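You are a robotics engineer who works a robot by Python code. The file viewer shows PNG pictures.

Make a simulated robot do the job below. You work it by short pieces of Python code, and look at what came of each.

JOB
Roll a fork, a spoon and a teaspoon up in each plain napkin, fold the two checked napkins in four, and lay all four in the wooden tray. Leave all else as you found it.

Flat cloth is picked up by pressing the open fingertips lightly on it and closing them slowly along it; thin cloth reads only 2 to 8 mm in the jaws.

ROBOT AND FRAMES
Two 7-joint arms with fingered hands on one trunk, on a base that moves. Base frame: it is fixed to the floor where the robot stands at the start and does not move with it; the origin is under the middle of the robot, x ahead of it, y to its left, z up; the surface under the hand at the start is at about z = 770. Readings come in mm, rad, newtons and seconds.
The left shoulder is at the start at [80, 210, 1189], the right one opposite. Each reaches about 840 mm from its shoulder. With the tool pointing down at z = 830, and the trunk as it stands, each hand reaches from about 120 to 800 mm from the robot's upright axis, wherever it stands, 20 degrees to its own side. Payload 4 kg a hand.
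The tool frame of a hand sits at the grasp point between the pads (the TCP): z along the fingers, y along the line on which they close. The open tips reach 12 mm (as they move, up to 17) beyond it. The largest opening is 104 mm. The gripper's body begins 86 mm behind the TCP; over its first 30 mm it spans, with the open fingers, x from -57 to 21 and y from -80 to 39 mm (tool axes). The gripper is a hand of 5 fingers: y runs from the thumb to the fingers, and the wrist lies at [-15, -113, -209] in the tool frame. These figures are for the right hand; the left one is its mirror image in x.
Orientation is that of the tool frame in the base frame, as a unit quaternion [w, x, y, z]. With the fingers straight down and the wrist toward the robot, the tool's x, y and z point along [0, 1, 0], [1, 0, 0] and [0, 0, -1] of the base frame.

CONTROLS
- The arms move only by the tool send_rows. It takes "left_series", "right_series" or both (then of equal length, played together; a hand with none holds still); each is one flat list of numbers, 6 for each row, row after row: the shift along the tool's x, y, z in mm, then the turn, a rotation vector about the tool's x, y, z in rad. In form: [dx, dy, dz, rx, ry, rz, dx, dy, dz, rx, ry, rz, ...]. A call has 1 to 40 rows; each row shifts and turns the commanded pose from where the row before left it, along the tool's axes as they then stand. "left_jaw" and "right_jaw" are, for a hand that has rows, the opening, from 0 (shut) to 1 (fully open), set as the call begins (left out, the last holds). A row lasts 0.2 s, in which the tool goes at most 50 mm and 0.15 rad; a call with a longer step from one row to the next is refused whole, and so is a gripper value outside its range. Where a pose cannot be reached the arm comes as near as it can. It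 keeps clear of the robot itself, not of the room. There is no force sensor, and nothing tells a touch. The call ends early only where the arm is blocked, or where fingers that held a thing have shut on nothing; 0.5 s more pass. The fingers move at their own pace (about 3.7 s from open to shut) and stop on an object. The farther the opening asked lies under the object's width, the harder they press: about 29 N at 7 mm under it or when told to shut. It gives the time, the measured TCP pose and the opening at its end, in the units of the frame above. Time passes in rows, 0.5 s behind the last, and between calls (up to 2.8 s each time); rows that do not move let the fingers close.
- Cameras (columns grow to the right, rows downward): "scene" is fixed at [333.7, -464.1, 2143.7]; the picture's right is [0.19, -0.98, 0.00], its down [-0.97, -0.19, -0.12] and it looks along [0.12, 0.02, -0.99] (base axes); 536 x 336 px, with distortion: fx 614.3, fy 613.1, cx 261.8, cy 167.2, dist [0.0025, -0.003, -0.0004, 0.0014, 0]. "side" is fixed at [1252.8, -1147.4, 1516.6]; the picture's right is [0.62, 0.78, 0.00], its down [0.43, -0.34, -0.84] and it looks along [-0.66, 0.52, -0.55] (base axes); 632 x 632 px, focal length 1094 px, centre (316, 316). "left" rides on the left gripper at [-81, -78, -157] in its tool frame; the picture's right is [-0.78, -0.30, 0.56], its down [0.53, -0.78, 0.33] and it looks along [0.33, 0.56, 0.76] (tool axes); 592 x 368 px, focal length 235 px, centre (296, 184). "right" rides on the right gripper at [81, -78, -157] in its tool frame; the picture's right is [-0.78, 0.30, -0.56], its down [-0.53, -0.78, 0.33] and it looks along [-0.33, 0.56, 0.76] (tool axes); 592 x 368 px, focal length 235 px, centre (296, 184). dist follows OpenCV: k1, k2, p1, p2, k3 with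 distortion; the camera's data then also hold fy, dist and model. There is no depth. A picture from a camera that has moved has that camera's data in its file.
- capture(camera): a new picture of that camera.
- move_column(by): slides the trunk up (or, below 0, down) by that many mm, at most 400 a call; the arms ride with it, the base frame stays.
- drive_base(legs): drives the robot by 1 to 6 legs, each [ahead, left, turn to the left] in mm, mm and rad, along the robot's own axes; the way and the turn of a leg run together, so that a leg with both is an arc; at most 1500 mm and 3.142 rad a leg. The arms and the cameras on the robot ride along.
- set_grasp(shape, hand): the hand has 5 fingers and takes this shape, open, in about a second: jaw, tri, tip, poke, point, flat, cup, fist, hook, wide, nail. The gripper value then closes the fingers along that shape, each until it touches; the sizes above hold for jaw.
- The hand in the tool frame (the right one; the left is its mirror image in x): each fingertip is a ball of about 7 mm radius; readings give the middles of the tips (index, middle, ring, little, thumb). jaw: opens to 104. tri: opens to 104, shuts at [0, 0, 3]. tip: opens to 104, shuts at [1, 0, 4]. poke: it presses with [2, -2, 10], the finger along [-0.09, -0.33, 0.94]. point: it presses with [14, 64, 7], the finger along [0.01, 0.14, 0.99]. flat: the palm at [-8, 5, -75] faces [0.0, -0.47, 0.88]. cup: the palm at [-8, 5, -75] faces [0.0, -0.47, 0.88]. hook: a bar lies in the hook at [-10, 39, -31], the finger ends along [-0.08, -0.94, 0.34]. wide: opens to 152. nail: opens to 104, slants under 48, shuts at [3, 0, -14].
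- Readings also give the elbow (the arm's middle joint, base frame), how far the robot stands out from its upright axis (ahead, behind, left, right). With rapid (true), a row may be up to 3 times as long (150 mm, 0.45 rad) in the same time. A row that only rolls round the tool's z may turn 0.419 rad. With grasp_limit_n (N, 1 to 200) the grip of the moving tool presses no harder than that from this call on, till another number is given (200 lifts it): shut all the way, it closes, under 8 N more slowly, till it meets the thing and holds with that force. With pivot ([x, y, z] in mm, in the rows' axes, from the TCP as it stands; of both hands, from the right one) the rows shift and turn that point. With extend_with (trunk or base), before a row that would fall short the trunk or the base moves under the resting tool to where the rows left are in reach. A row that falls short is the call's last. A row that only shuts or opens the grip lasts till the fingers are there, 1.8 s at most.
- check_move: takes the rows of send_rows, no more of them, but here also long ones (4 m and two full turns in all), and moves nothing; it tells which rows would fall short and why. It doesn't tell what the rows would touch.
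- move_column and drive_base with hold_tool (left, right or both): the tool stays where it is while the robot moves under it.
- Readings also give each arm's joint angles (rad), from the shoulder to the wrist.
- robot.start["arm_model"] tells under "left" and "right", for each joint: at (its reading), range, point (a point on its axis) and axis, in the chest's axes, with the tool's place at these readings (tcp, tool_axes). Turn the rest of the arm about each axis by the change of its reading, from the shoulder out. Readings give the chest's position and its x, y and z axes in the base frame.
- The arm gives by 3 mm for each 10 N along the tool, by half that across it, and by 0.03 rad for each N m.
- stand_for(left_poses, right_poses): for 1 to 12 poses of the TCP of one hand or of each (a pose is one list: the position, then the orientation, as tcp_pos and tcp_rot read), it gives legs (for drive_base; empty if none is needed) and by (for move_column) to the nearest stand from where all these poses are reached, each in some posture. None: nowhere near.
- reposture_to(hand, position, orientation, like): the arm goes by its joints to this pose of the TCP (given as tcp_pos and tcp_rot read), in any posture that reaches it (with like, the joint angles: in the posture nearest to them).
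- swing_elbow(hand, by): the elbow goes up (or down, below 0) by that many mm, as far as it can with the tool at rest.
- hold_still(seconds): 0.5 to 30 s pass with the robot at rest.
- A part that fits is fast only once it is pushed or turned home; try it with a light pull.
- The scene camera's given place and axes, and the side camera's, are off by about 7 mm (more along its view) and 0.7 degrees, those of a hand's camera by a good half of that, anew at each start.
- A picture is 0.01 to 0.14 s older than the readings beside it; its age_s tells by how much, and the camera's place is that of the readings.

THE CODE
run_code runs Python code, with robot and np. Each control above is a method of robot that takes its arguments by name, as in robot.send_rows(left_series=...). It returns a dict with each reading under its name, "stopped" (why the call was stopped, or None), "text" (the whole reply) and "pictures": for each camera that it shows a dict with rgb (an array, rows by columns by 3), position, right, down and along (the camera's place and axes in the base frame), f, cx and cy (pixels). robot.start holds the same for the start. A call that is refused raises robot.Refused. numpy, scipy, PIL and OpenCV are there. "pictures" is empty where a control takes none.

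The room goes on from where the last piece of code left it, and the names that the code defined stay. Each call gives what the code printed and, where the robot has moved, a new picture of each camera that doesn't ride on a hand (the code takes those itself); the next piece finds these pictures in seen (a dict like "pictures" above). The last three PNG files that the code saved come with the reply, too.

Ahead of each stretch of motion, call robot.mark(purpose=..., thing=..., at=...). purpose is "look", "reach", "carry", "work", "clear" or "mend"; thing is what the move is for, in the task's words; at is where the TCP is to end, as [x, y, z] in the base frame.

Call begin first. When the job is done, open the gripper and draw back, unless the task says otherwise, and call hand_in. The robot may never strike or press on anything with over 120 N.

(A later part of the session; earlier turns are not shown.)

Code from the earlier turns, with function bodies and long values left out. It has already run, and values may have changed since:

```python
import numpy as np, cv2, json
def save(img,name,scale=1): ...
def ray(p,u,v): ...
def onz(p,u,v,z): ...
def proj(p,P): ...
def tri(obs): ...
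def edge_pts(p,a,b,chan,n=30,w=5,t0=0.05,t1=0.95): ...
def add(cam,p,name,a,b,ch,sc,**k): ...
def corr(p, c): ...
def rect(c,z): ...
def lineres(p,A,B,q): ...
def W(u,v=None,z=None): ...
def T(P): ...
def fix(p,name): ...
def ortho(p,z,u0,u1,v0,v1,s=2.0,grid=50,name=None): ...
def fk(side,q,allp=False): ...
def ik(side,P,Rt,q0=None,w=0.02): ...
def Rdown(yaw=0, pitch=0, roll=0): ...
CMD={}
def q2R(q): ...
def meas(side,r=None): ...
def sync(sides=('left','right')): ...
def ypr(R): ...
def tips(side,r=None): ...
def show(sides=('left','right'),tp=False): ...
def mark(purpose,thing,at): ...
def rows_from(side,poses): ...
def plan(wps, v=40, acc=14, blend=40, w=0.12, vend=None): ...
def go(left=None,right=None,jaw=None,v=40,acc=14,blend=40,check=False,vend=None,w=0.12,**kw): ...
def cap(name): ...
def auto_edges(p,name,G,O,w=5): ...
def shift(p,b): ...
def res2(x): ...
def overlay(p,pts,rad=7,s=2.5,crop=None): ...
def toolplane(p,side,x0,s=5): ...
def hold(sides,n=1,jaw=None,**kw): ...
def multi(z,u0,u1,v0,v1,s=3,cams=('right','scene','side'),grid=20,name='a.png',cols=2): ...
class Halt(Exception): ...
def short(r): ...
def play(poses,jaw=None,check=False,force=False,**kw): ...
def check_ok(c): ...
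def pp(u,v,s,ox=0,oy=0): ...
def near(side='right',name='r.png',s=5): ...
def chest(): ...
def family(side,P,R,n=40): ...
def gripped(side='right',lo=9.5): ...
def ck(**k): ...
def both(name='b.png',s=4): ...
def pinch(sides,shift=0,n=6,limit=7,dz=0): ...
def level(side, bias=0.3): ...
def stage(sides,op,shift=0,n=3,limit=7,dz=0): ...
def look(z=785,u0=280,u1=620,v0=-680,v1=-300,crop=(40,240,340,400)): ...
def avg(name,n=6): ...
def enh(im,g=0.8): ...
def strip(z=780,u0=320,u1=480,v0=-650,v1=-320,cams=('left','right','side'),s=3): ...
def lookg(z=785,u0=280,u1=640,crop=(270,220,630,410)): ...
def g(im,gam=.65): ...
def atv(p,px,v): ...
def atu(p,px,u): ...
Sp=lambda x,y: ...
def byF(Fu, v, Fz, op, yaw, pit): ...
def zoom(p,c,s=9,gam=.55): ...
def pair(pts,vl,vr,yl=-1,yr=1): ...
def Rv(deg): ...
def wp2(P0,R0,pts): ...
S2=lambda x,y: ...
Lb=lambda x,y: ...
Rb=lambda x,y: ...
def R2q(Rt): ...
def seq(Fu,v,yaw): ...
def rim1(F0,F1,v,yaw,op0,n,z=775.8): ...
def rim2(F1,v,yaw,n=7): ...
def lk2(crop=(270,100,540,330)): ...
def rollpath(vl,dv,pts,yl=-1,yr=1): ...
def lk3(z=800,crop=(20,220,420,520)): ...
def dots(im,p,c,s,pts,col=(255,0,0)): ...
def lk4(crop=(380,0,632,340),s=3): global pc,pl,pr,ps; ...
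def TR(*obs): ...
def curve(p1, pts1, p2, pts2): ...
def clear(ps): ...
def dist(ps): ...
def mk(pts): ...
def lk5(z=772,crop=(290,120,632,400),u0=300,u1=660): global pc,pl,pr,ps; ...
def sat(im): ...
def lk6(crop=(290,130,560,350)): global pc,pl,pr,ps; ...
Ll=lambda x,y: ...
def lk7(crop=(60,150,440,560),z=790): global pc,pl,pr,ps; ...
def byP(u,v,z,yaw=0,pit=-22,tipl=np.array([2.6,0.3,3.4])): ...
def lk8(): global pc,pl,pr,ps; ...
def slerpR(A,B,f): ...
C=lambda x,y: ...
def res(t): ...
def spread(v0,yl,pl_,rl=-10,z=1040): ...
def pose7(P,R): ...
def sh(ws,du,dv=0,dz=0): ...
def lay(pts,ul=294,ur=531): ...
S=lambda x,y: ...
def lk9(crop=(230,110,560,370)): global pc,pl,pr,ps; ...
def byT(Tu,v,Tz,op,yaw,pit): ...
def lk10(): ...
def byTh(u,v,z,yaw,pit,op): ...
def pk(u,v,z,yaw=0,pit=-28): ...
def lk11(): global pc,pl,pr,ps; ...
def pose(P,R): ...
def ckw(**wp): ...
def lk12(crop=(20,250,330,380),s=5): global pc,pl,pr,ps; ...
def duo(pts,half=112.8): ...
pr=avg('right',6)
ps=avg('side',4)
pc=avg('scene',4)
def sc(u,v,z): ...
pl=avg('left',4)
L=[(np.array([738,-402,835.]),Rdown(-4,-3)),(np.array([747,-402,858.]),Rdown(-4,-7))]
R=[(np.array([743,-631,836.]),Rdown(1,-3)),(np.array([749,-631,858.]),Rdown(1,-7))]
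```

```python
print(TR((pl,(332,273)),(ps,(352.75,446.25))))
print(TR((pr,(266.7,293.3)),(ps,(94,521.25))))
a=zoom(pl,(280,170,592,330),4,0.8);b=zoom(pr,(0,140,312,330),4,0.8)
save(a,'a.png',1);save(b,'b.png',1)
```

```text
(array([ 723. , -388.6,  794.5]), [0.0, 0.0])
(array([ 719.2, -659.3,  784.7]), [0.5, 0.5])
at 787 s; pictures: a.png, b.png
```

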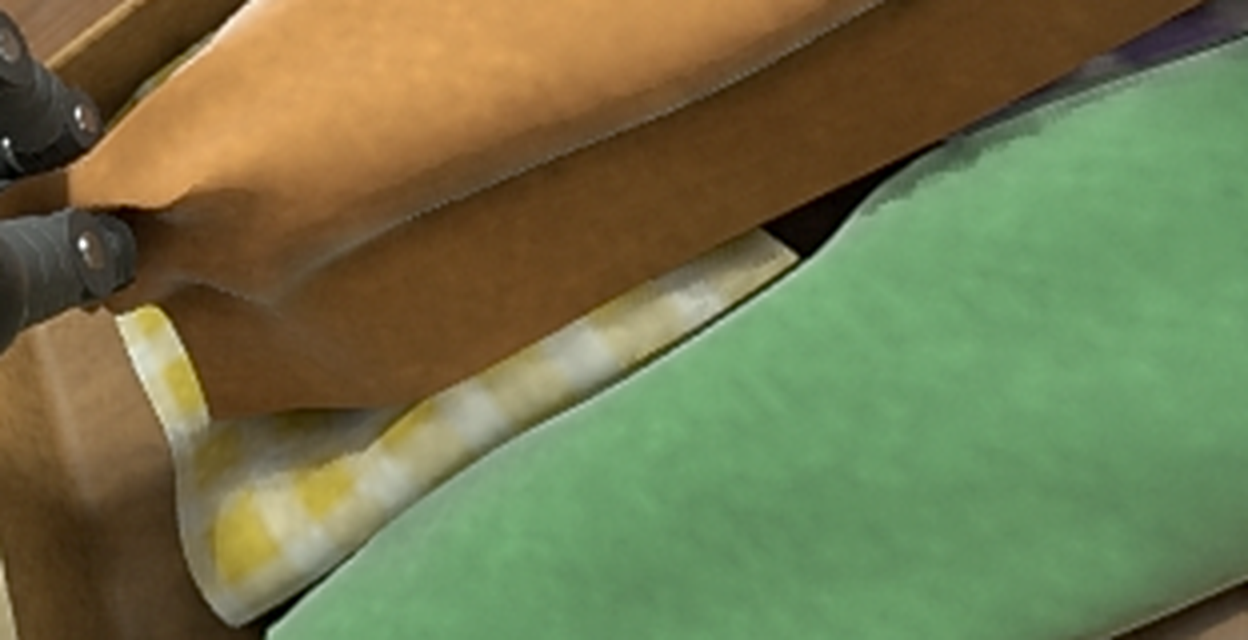

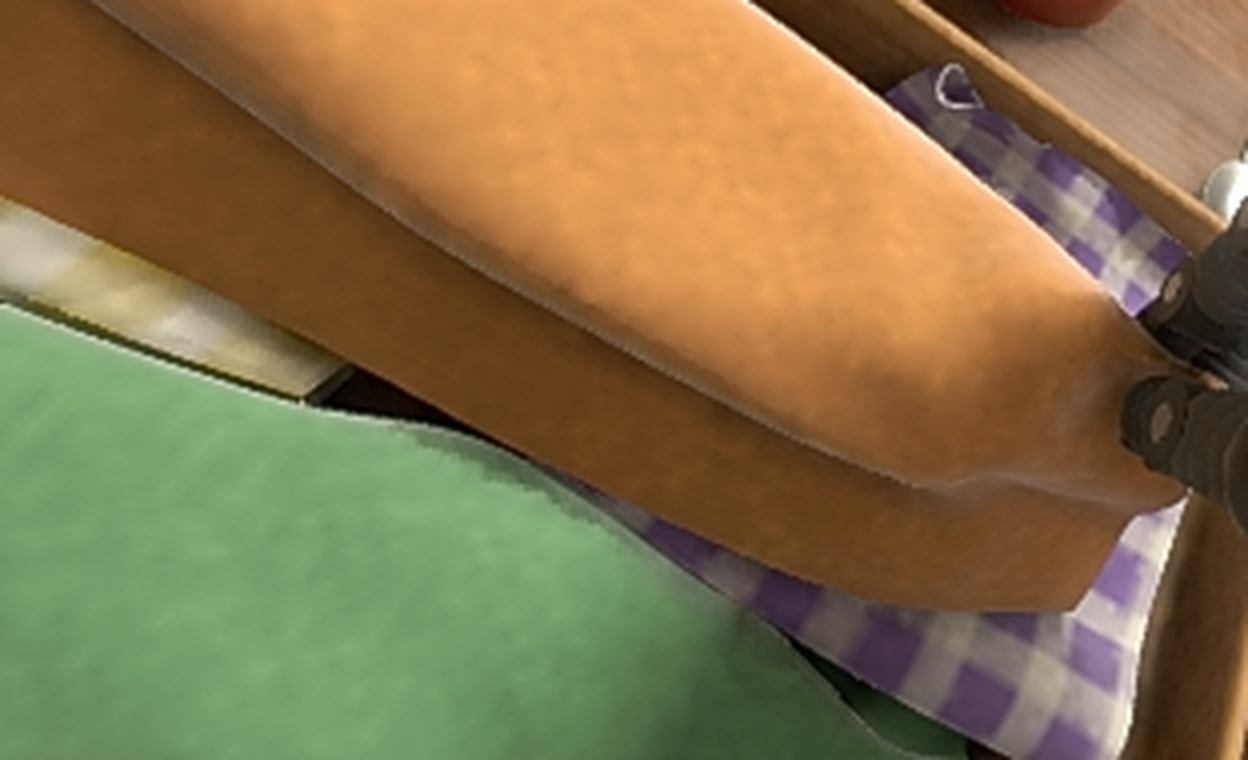

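```python
mark('carry','orange roll',(793,-402,866))
L=[(np.array([760,-402,872.]),Rdown(-4,-11)),(np.array([793,-402,868.]),Rdown(-4,-20))];R=[(np.array([762,-631,875.]),Rdown(1,-11)),(np.array([795,-631,873.]),Rdown(1,-20))]
print(ck(left=L,right=R,v=8,acc=3))
print(clear(plan(dict(left=L,right=R),8,3,40)))
```

```text
(9, ['every row is in reach'])
[28. 28. 29. 29. 29. 30. 30. 31. 31.]
at 787 s; pictures: scene, side
```

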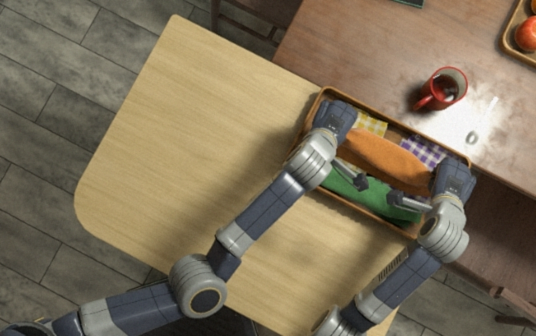

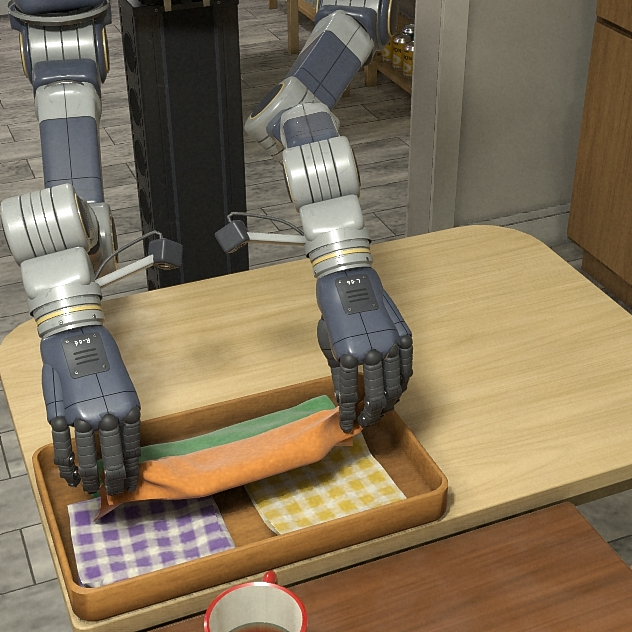

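```python
try: go(left=L,right=R,v=8,acc=3)
except Halt: sync()
show(['left','right'],True)
lk12((40,380,440,620),4)
ortho(pc,840,600,880,-720,-310,3,name='a.png',grid=20)
```

```text
t 789.4 stopped None chest [  24. -322. 1039.]
  left [ 794.2 -402.5  867.1] [ -3.8 -20.   -0.2] err [ 1.2 -0.5 -0.9] [ 0.2  0.  -0.2] open 0.0 q [-0.62  1.39  0.72  0.42 -1.04 -0.76  0.39]
    tool tips [[-8.0, 5.6, 4.6], [11.7, 3.1, 6.1], [26.5, -0.2, 0.1], [41.2, 2.2, -11.7], [-0.8, -10.6, 3.7]]
    tips [[800.5, -411.0, 864.7], [800.0, -391.2, 862.4], [795.8, -376.1, 866.8], [795.0, -361.3, 878.7], [785.5, -402.8, 860.0]]
  right [ 795.1 -631.4  871. ] [  1.1 -20.1  -0.3] err [ 0.1 -0.4 -2. ] [ 0.1 -0.1 -0.3] open 0.0 q [ 0.21  1.11  0.05  0.89  0.21 -1.03 -0.28]
    tool tips [[4.5, 4.9, 4.2], [-11.1, 4.2, 4.4], [-28.3, 0.3, 0.3], [-42.5, 2.0, -11.7], [0.1, -10.2, 2.7]]
    tips [[801.1, -626.8, 868.7], [800.8, -642.4, 868.4], [796.0, -659.7, 871.0], [793.7, -673.9, 882.9], [786.5, -631.5, 865.0]]
at 791 s; pictures: scene, side, b.png, d.png, a.png
```

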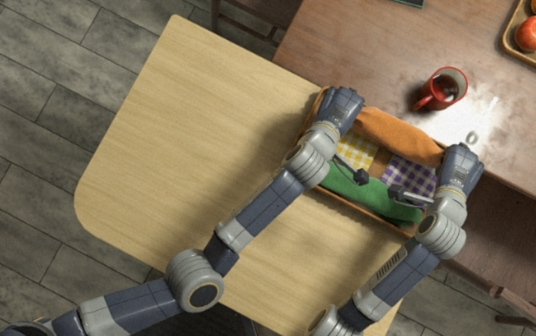

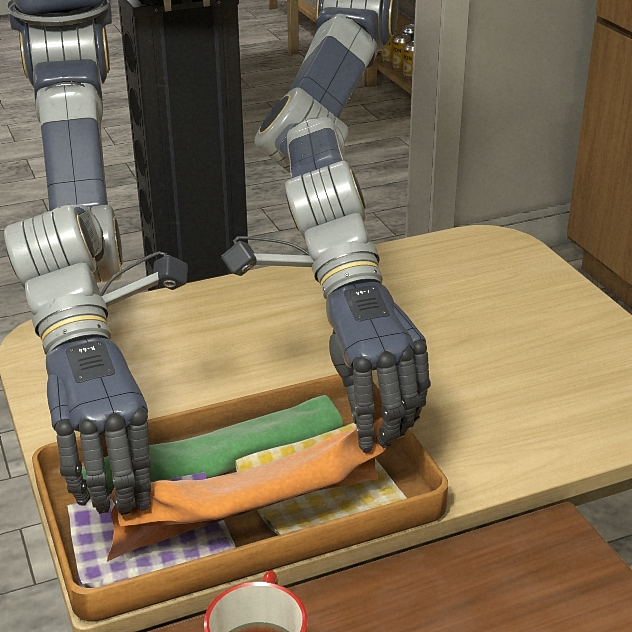

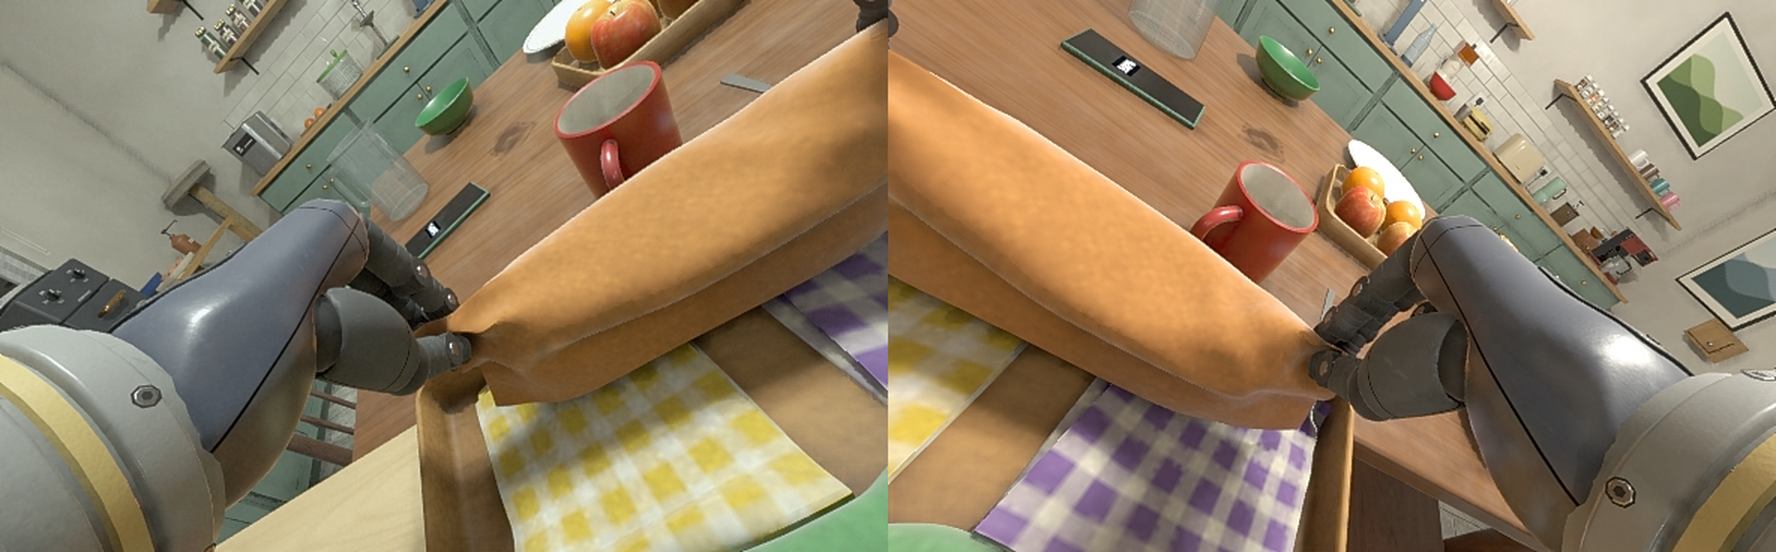

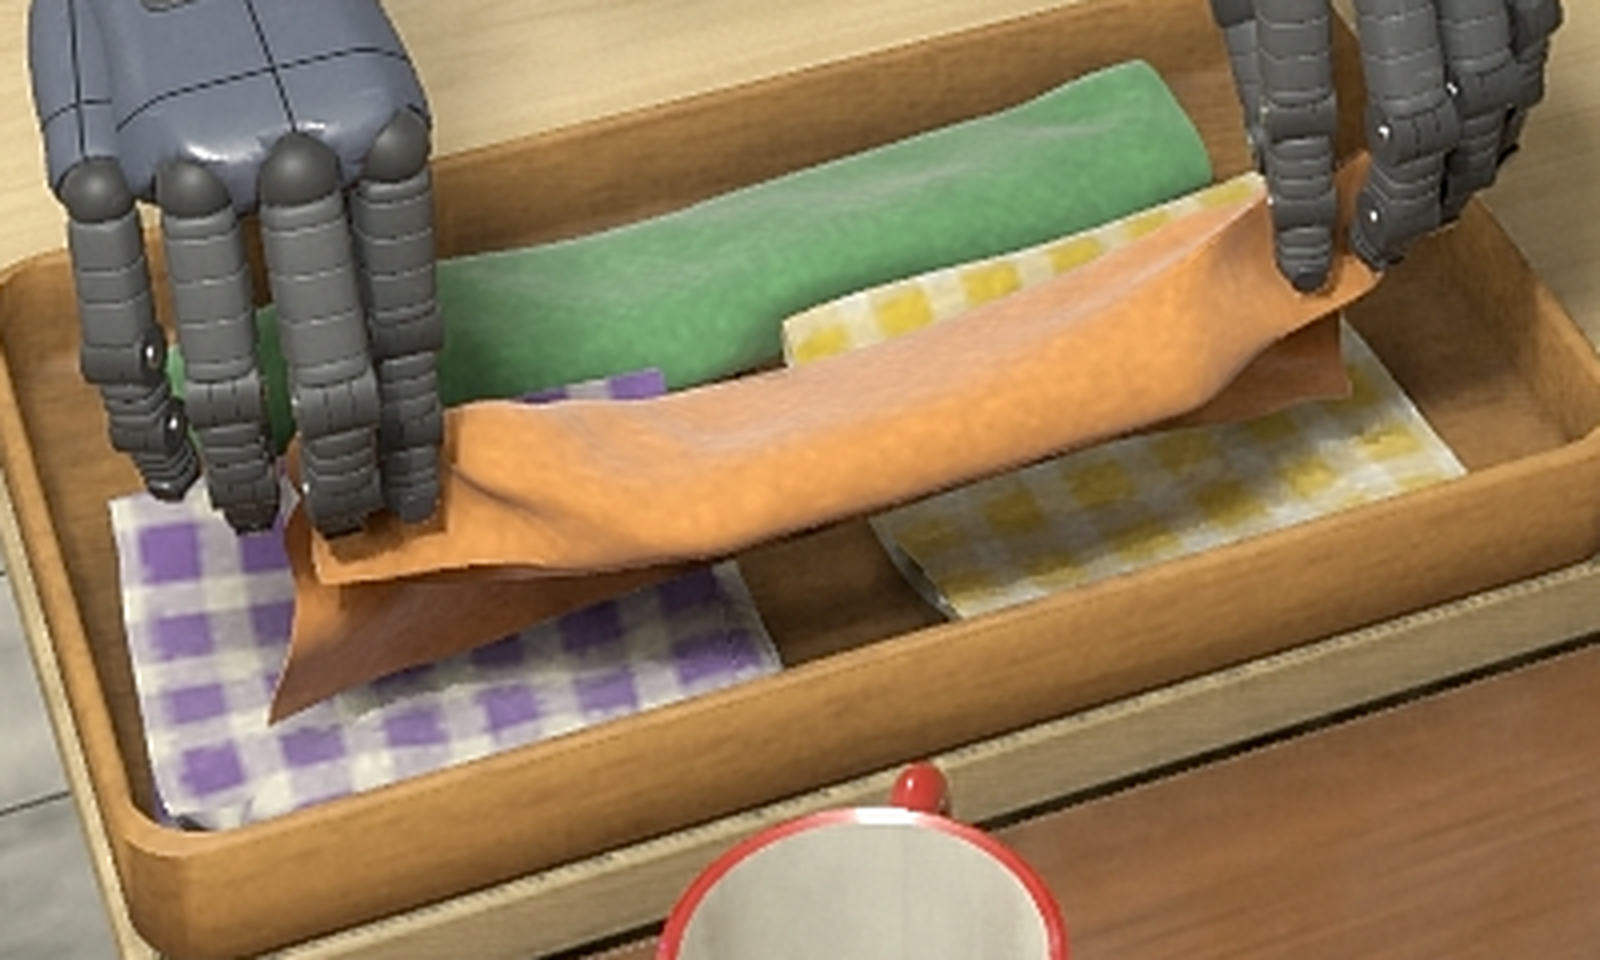

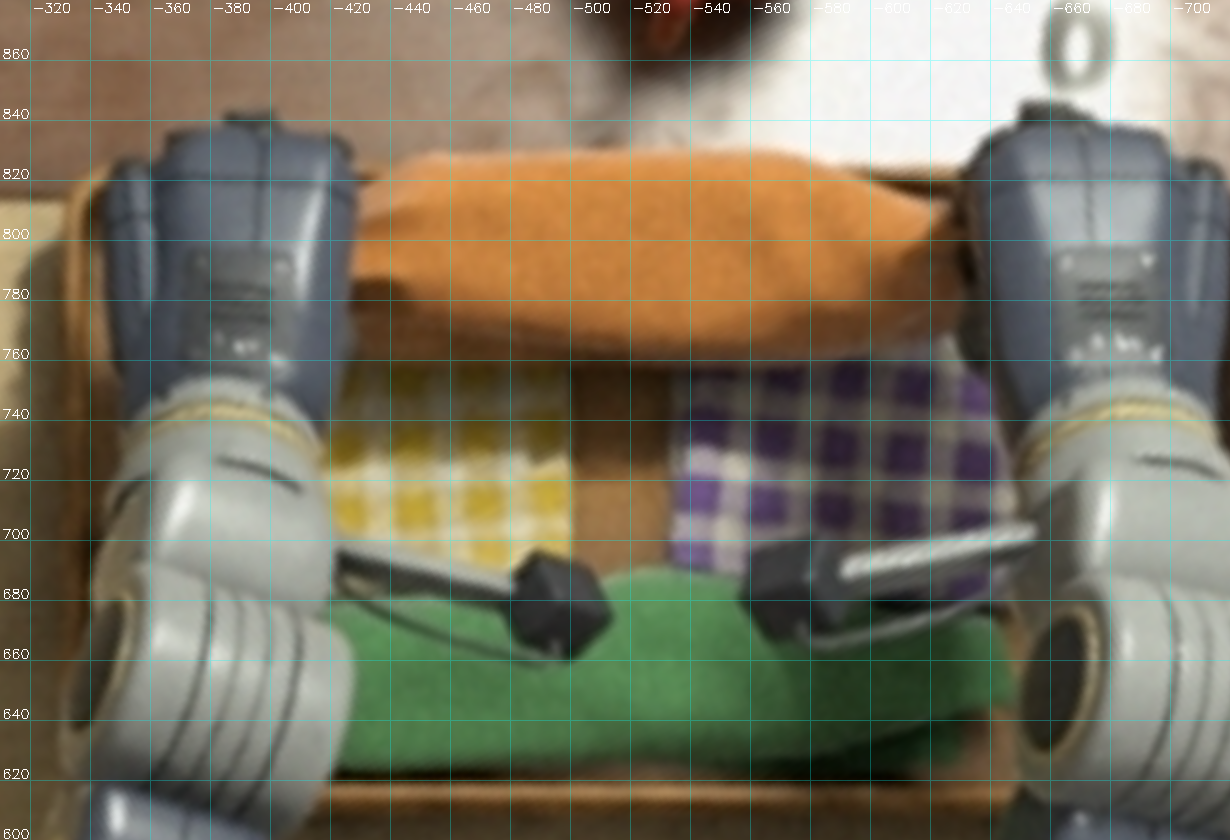

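```python
print(TR((pl,(496/1.5,405/1.5)),(ps,(40+1349/4,380+397/4))))
print(TR((pr,((1301-888)/1.5,429/1.5)),(ps,(40+269/4,380+725/4))))
# the tail's lower edge in the middle: intersect left-cam edge with right-cam edge
Ledge=[(560,403),(640,368),(720,328),(800,283),(880,235)]
Redge=[(900,281),(980,318),(1060,358),(1140,396),(1220,421)]
for z in (785,790,795,800):
    print(z,[np.round(onz(pl,(x/1.5,y/1.5),z)[:2]).tolist() for x,y in Ledge]);print('   ',[np.round(onz(pr,((x-888)/1.5,y/1.5),z)[:2]).tolist() for x,y in Redge])
```

```text
(array([ 786.8, -390.9,  801.9]), [0.2, 0.2])
(array([ 790.1, -662.6,  799.1]), [1.8, 1.8])
Traceback (most recent call last):
  File "code329", line 7, in <module>
    print(z,[np.round(onz(pl,(x/1.5,y/1.5),z)[:2]).tolist() for x,y in Ledge]);print('   ',[np.round(onz(pr,((x-888)/1.5,y/1.5),z)[:2]).tolist() for x,y in Redge])
                      ~~~^^^^^^^^^^^^^^^^^^^^
TypeError: onz() missing 1 required positional argument: 'z'
at 791 s; pictures: none, as the robot has not moved
```

```python
for z in (785,790,795,800):
    print(z,[np.round(np.array(onz(pl,x/1.5,y/1.5,z))[:2]).tolist() for x,y in Ledge]);print('   ',[np.round(np.array(onz(pr,(x-888)/1.5,y/1.5,z))[:2]).tolist() for x,y in Redge])
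Sedge=[(400,668),(560,610),(700,566),(1200,420),(1280,403)]
for z in (785,790,795,800): print(z,[np.round(np.array(onz(ps,40+x/4,380+y/4,z))[:2]).tolist() for x,y in Sedge])
```

```text
785 [[628.0, -625.0], [610.0, -672.0], [596.0, -714.0], [585.0, -753.0], [577.0, -790.0]]
    [[616.0, -649.0], [607.0, -681.0], [595.0, -718.0], [583.0, -760.0], [576.0, -808.0]]
790 [[625.0, -625.0], [607.0, -671.0], [593.0, -712.0], [583.0, -750.0], [575.0, -786.0]]
    [[613.0, -651.0], [604.0, -682.0], [593.0, -718.0], [580.0, -759.0], [574.0, -806.0]]
795 [[622.0, -626.0], [604.0, -670.0], [591.0, -710.0], [581.0, -747.0], [573.0, -782.0]]
    [[610.0, -652.0], [601.0, -683.0], [590.0, -718.0], [578.0, -758.0], [572.0, -803.0]]
800 [[618.0, -626.0], [601.0, -669.0], [589.0, -708.0], [579.0, -745.0], [571.0, -779.0]]
    [[607.0, -654.0], [598.0, -683.0], [587.0, -718.0], [576.0, -757.0], [569.0, -801.0]]
785 [[565.0, -817.0], [572.0, -778.0], [580.0, -743.0], [615.0, -616.0], [623.0, -597.0]]
790 [[570.0, -819.0], [577.0, -780.0], [585.0, -746.0], [620.0, -620.0], [627.0, -601.0]]
795 [[574.0, -822.0], [581.0, -783.0], [590.0, -749.0], [624.0, -624.0], [632.0, -604.0]]
800 [[579.0, -824.0], [586.0, -785.0], [594.0, -752.0], [628.0, -627.0], [636.0, -608.0]]
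at 791 s; pictures: none, as the robot has not moved
```

```python
mark('carry','orange roll',(752,-402,836))
def two(pts): return ([(np.array([u,-402,z],float),Rdown(-4,p)) for u,z,p in pts],[(np.array([u+2,-631,z+3],float),Rdown(1,p)) for u,z,p in pts])
L,R=two([(790,860,-20),(769,850,-20),(754,837,-20)])
print(ck(left=L,right=R,v=6,acc=3,blend=10))
try: go(left=L,right=R,v=6,acc=3,blend=10)
except Halt: sync()
show(['left','right'],True)
lk12((40,380,440,620),4)
ortho(pc,820,600,880,-720,-310,3,name='a.png',grid=20)
```

```text
(10, ['every row is in reach'])
t 793.6 stopped None chest [  24. -322. 1039.]
  left [ 754.7 -402.5  835.7] [ -3.7 -20.1  -0.3] err [ 0.7 -0.5 -1.3] [ 0.3 -0.1 -0.3] open 0.0 q [-0.77  1.22  0.79  0.74 -0.97 -0.78  0.26]
    tool tips [[-8.0, 5.6, 4.6], [11.7, 3.1, 6.1], [26.5, -0.2, 0.1], [41.2, 2.2, -11.7], [-0.8, -10.6, 3.7]]
    tips [[761.0, -410.9, 833.3], [760.5, -391.1, 831.0], [756.3, -376.0, 835.4], [755.5, -361.2, 847.3], [746.0, -402.7, 828.6]]
  right [ 755.9 -631.4  838.6] [  1.  -20.1  -0.3] err [-0.1 -0.4 -1.4] [ 0.  -0.1 -0.3] open 0.0 q [ 0.22  0.93  0.06  1.11  0.22 -1.08 -0.29]
    tool tips [[4.5, 4.9, 4.2], [-11.1, 4.2, 4.4], [-28.3, 0.3, 0.3], [-42.5, 2.0, -11.7], [0.1, -10.2, 2.7]]
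    tips [[761.9, -626.9, 836.3], [761.5, -642.5, 836.0], [756.7, -659.7, 838.6], [754.4, -673.9, 850.5], [747.2, -631.5, 832.6]]
at 794 s; pictures: scene, side, b.png, d.png, a.png
```

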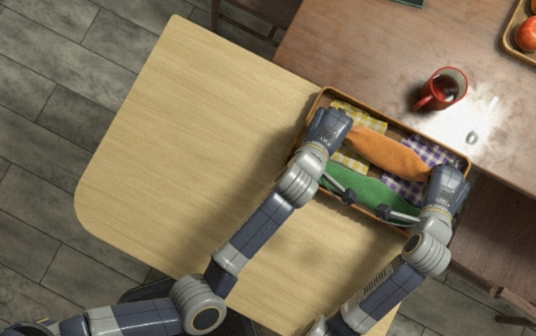

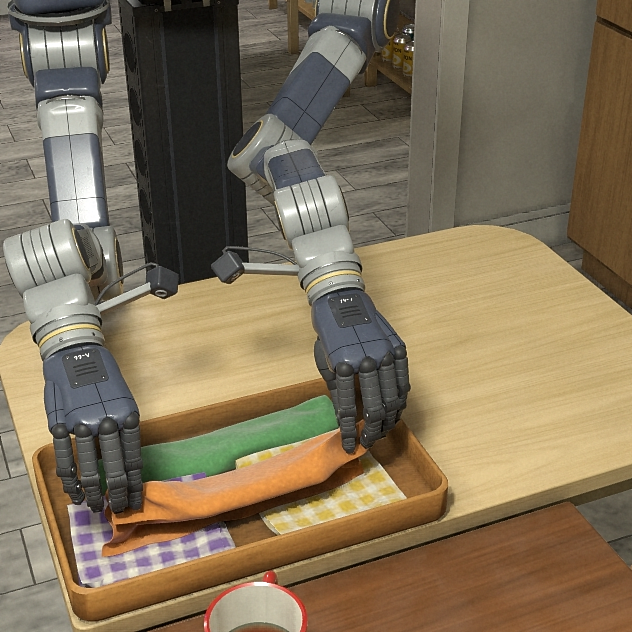

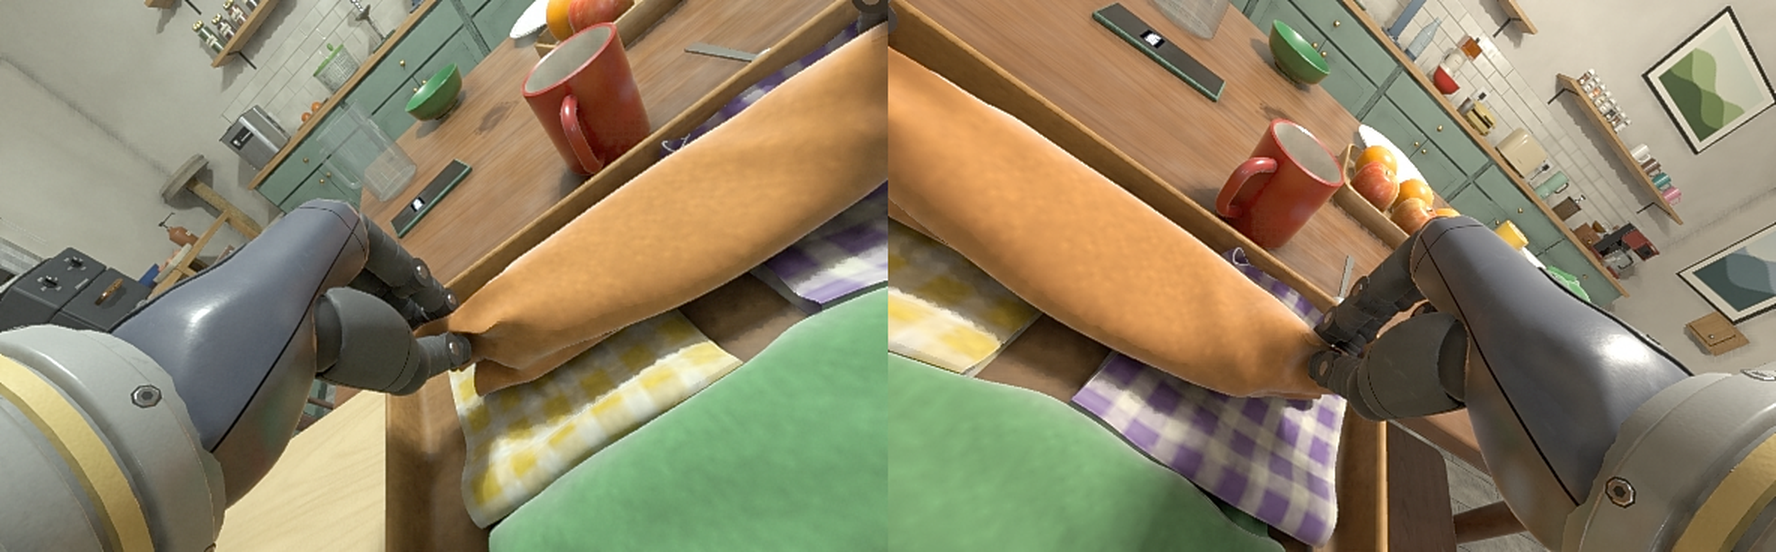

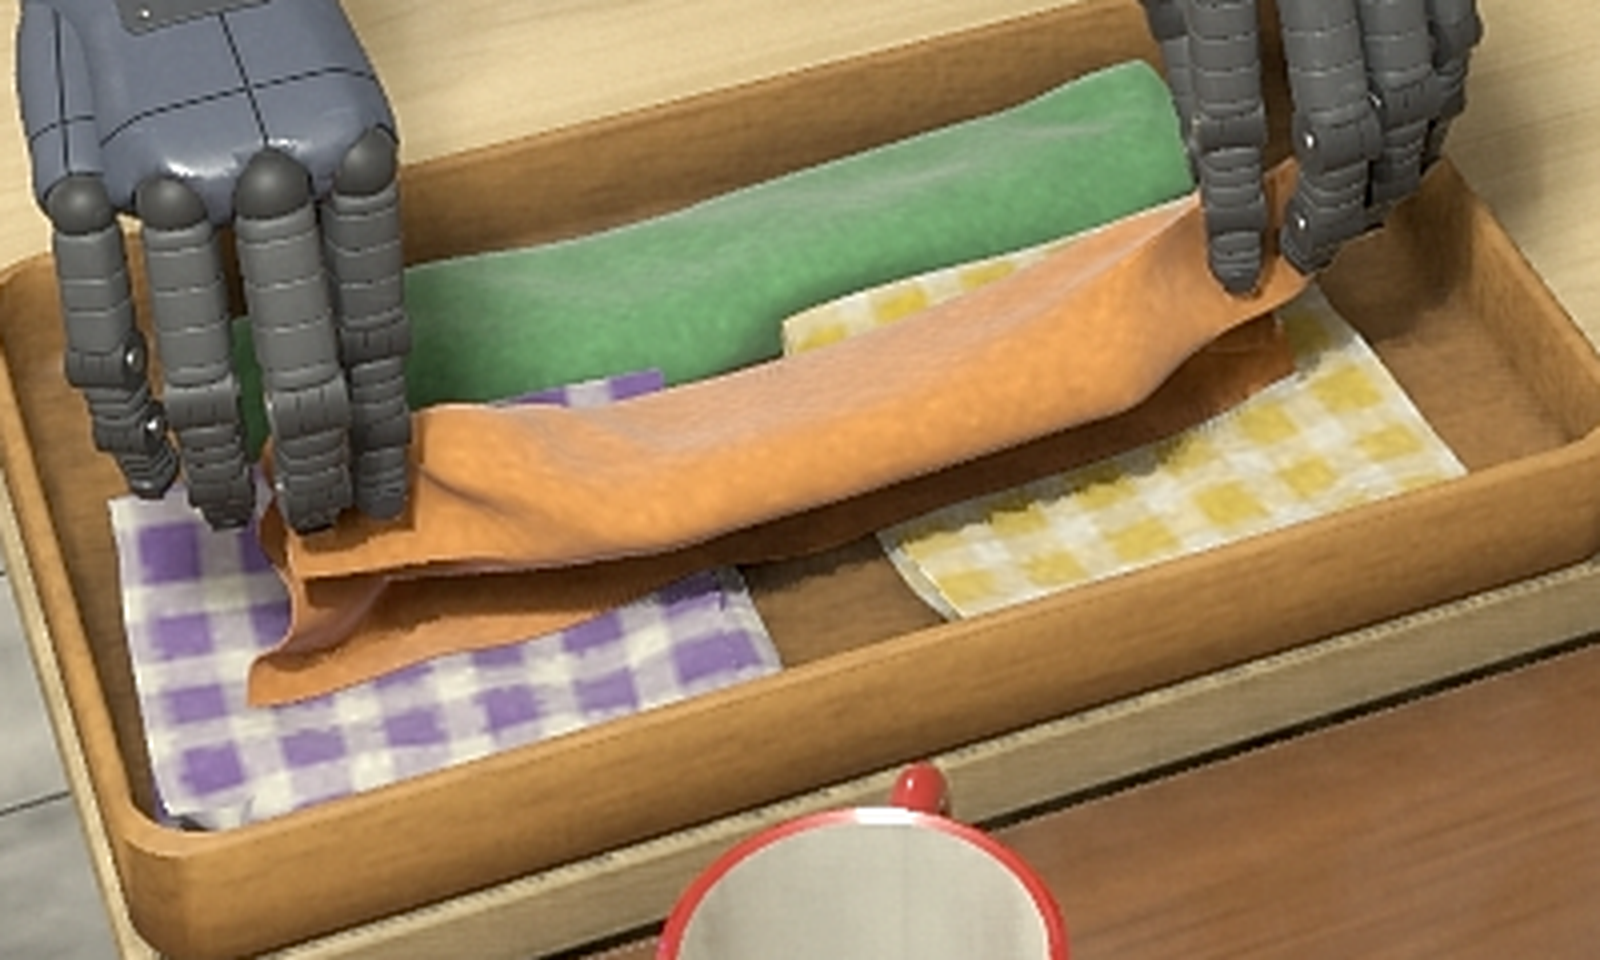

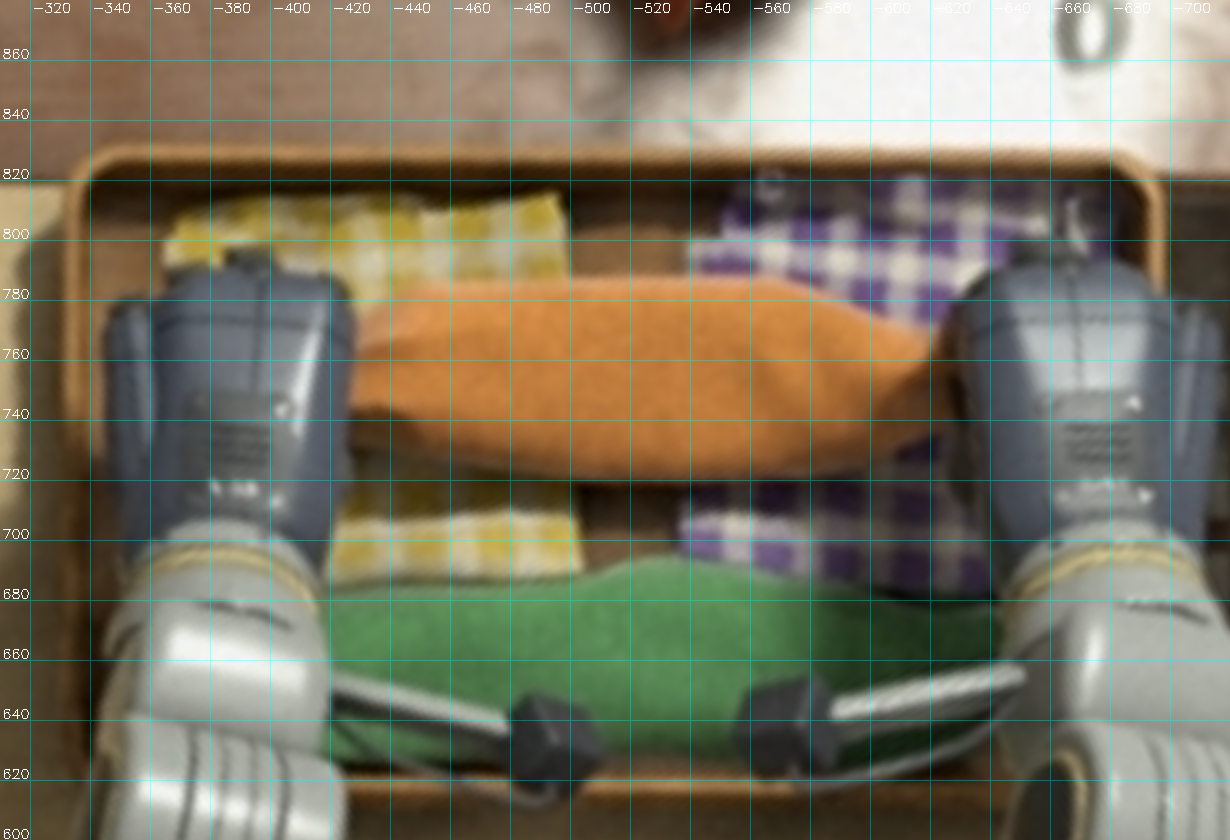

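```python
mark('carry','orange roll',(735,-402,801))
L,R=two([(743,822,-18),(737,809,-14),(735,801,-10)])
print(ck(left=L,right=R,v=6,acc=3,blend=10))
try: go(left=L,right=R,v=6,acc=3,blend=10)
except Halt: sync()
show(['left','right'],True)
lk12((40,380,440,620),4)
ortho(pc,800,600,880,-720,-310,3,name='a.png',grid=20)
```

```text
(8, ['every row is in reach'])
t 796.2 stopped None chest [  24. -322. 1039.]
  left [ 735.  -402.3  801. ] [-3.8 -9.9  0.2] err [-0.  -0.3  0. ] [0.2 0.1 0.2] open 0.0 q [-0.74  1.25  0.81  0.64 -0.96 -0.91  0.26]
    tool tips [[-8.0, 5.6, 4.6], [11.7, 3.1, 6.1], [26.5, -0.2, 0.1], [41.2, 2.2, -11.7], [-0.8, -10.6, 3.7]]
    tips [[740.7, -410.7, 797.4], [739.8, -390.9, 795.6], [736.5, -375.8, 801.0], [737.8, -361.2, 813.0], [725.1, -402.4, 795.5]]
  right [ 737.1 -631.5  802. ] [  1.1 -10.1  -0.4] err [ 0.1 -0.5 -2. ] [ 0.1 -0.1 -0.4] open 0.0 q [ 0.22  0.95  0.04  1.04  0.17 -1.2  -0.27]
    tool tips [[4.5, 4.9, 4.2], [-11.1, 4.2, 4.4], [-28.3, 0.3, 0.3], [-42.5, 2.0, -11.7], [0.1, -10.2, 2.7]]
    tips [[742.5, -626.9, 798.7], [742.2, -642.5, 798.5], [737.9, -659.8, 801.9], [737.7, -673.9, 814.1], [727.5, -631.6, 797.5]]
at 796 s; pictures: scene, side, b.png, d.png, a.png
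```

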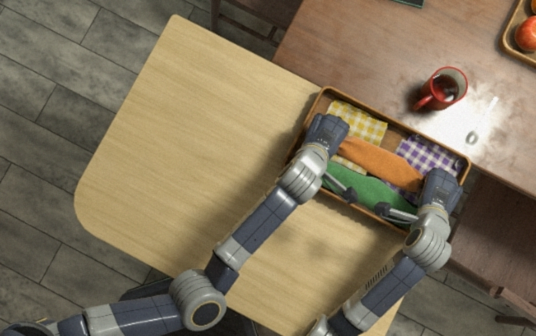

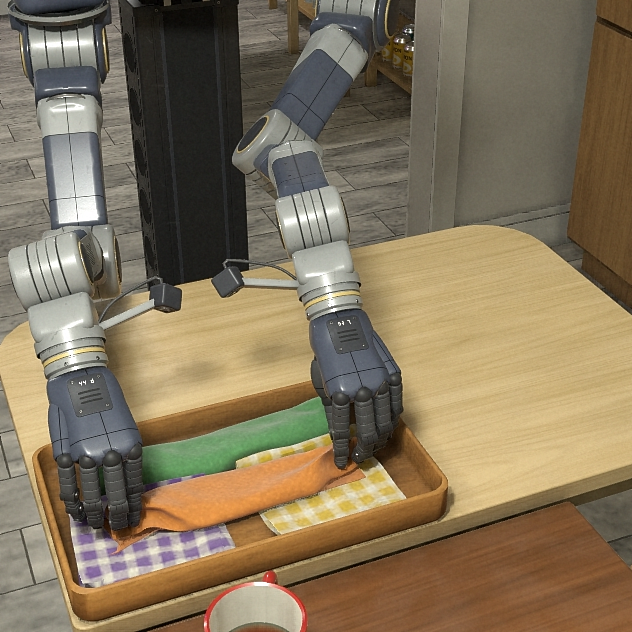

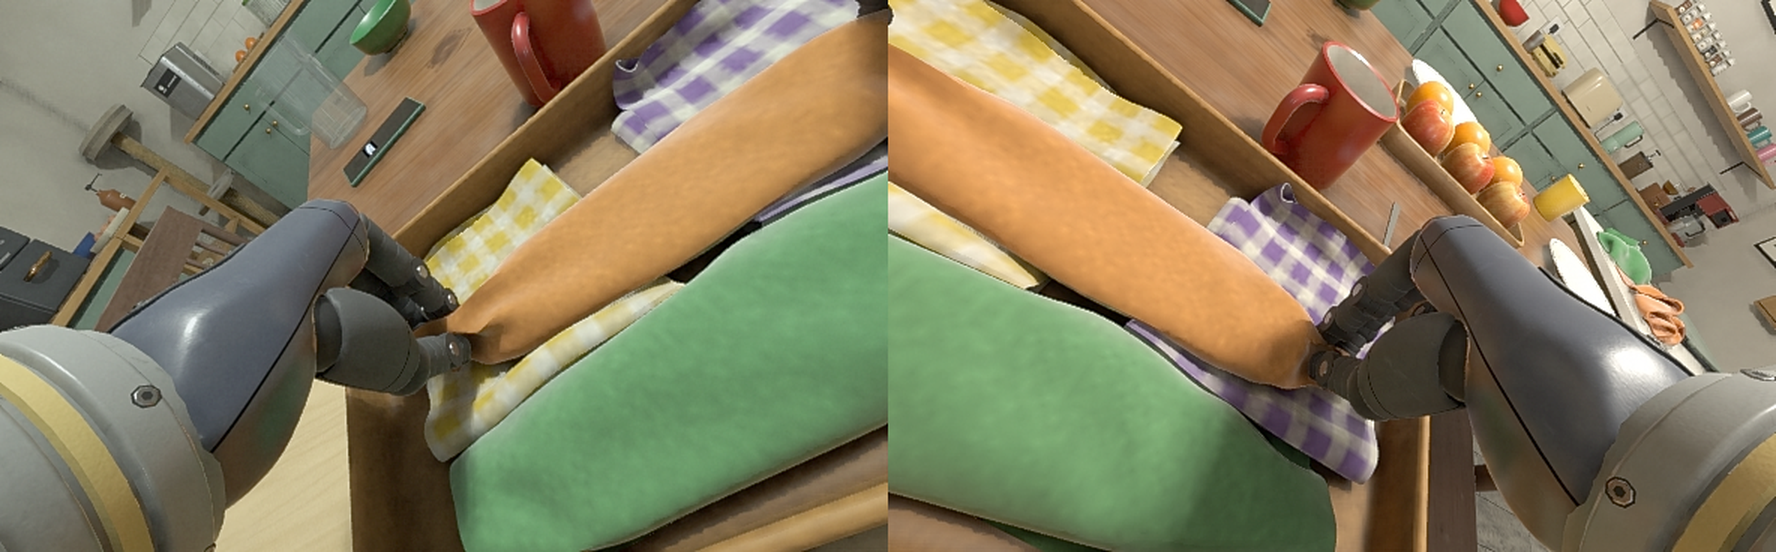

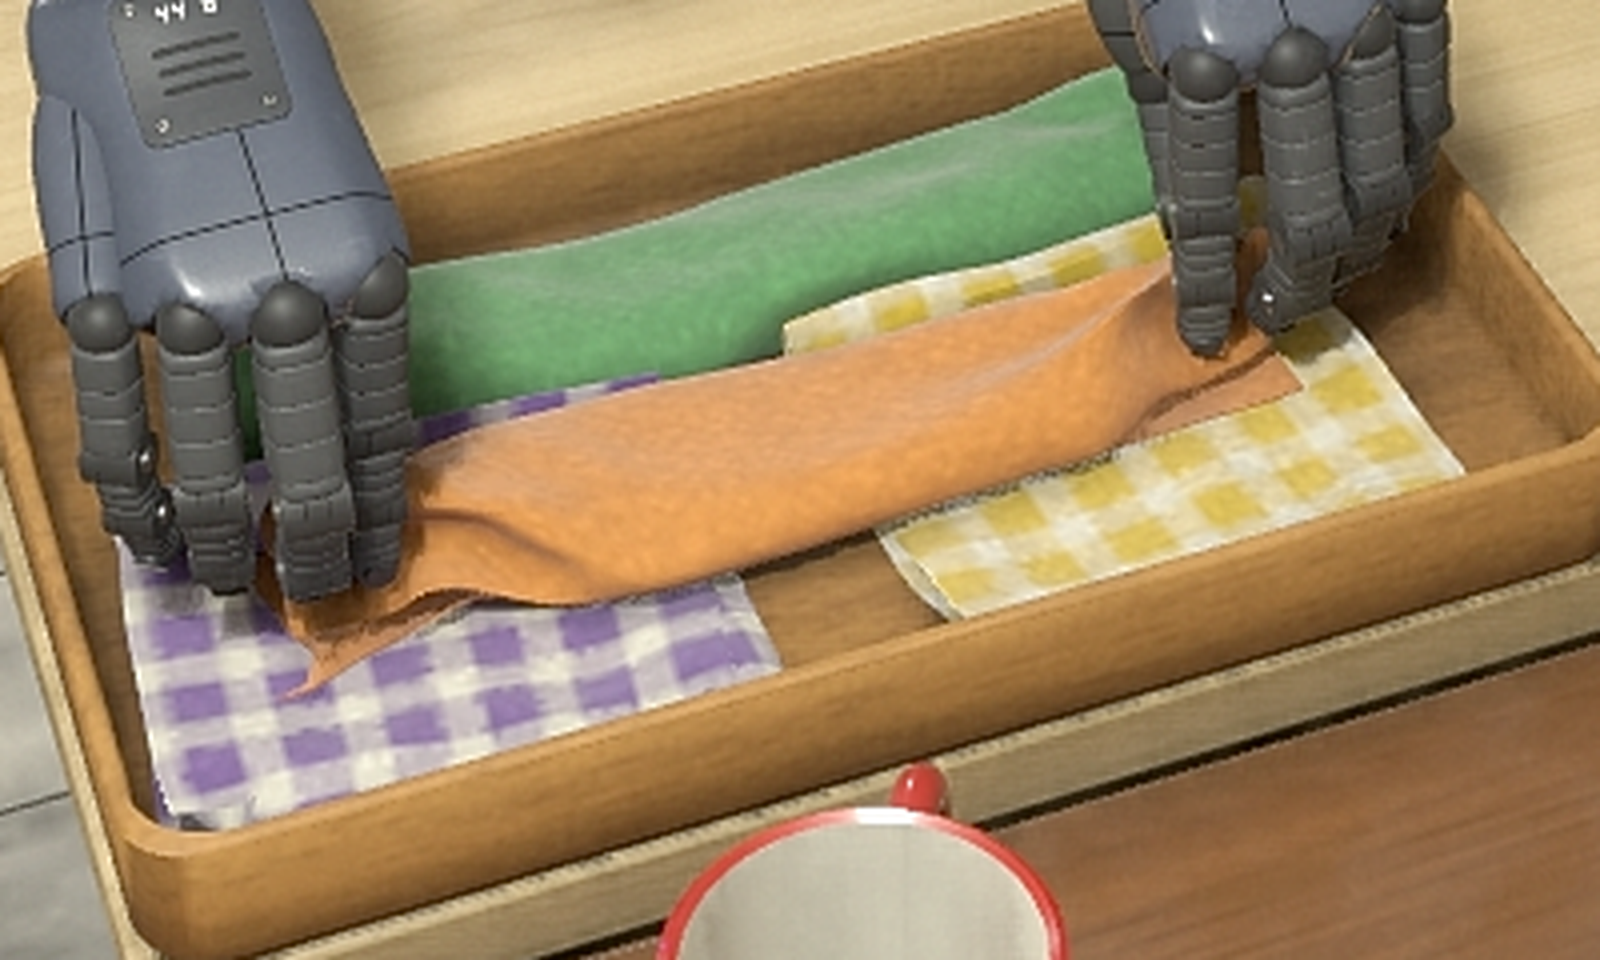

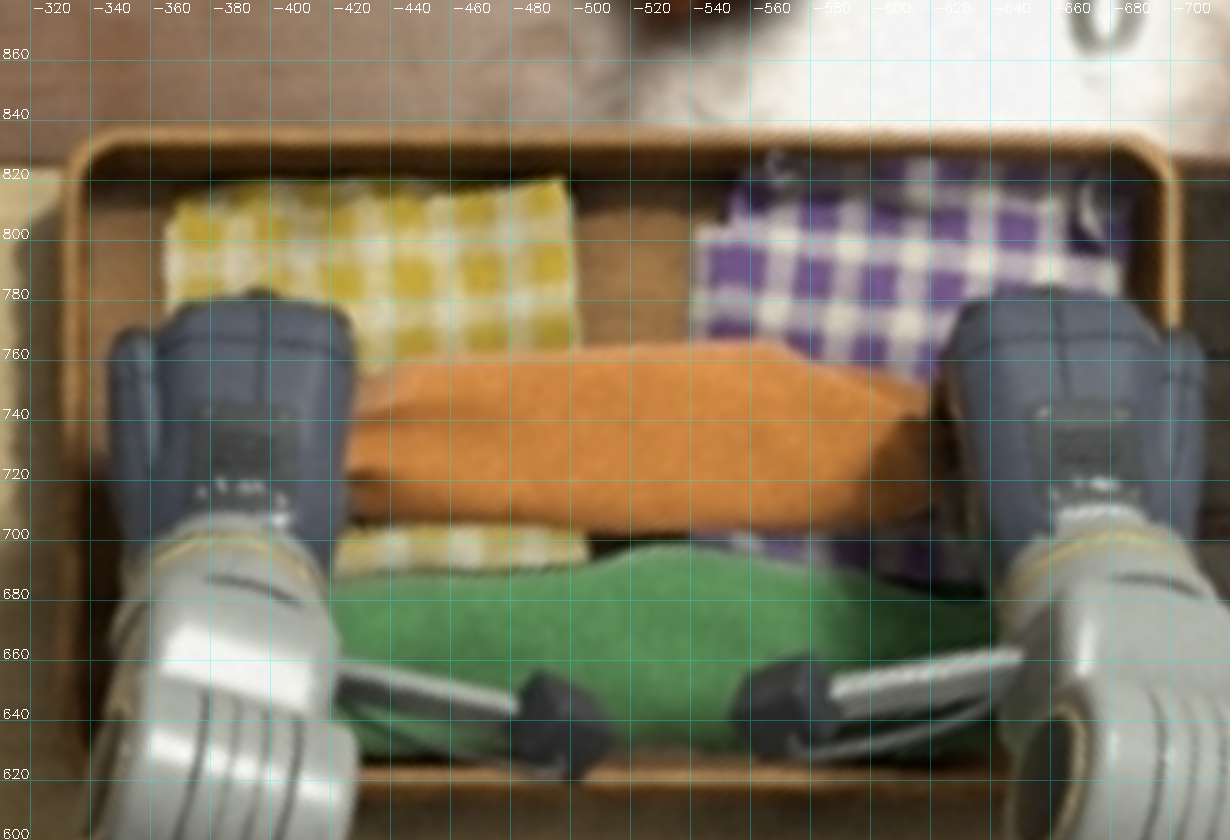

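```python
mark('clear','orange roll',(745,-402,850))
ps_={}
for s in ('left','right'):
    P,Rm=CMD[s];ps_[s]=[(P+Rm[:,1]*12*min(1,(k+1)/8),Rm) for k in range(9)]
try: play(ps_,jaw={'left':44,'right':44})
except Halt: sync()
show(['left','right'],True)
lk12((40,380,440,620),4)
```

```text
t 798.3 stopped None chest [  24. -322. 1039.]
  left [ 747.3 -402.7  801.9] [-3.8 -9.9  0.2] err [ 0.5  0.2 -1.2] [0.2 0.1 0.2] open 43.7 q [-0.69  1.29  0.79  0.55 -0.98 -0.89  0.3 ]
    tool tips [[-5.9, 29.0, 3.8], [10.6, 29.2, 4.1], [26.3, 29.6, 0.4], [43.3, 31.6, -12.2], [-0.1, -29.8, 2.4]]
    tips [[776.0, -410.5, 803.1], [777.4, -394.0, 802.9], [778.2, -378.4, 806.7], [779.1, -361.4, 819.5], [718.4, -400.8, 794.4]]
  right [ 749.2 -631.2  804. ] [  1.1 -10.1  -0.4] err [ 0.3 -0.4 -2.1] [ 0.1 -0.1 -0.4] open 43.0 q [ 0.22  0.99  0.04  0.98  0.17 -1.17 -0.26]
    tool tips [[5.7, 29.1, 3.8], [-11.8, 29.0, 3.6], [-28.1, 29.1, -0.2], [-42.9, 32.3, -13.3], [-0.3, -29.2, 3.0]]
    tips [[778.4, -625.0, 805.3], [778.5, -642.5, 805.6], [778.3, -658.8, 809.5], [779.4, -673.5, 823.0], [721.0, -632.1, 795.9]]
at 798 s; pictures: scene, side, b.png, d.png
```

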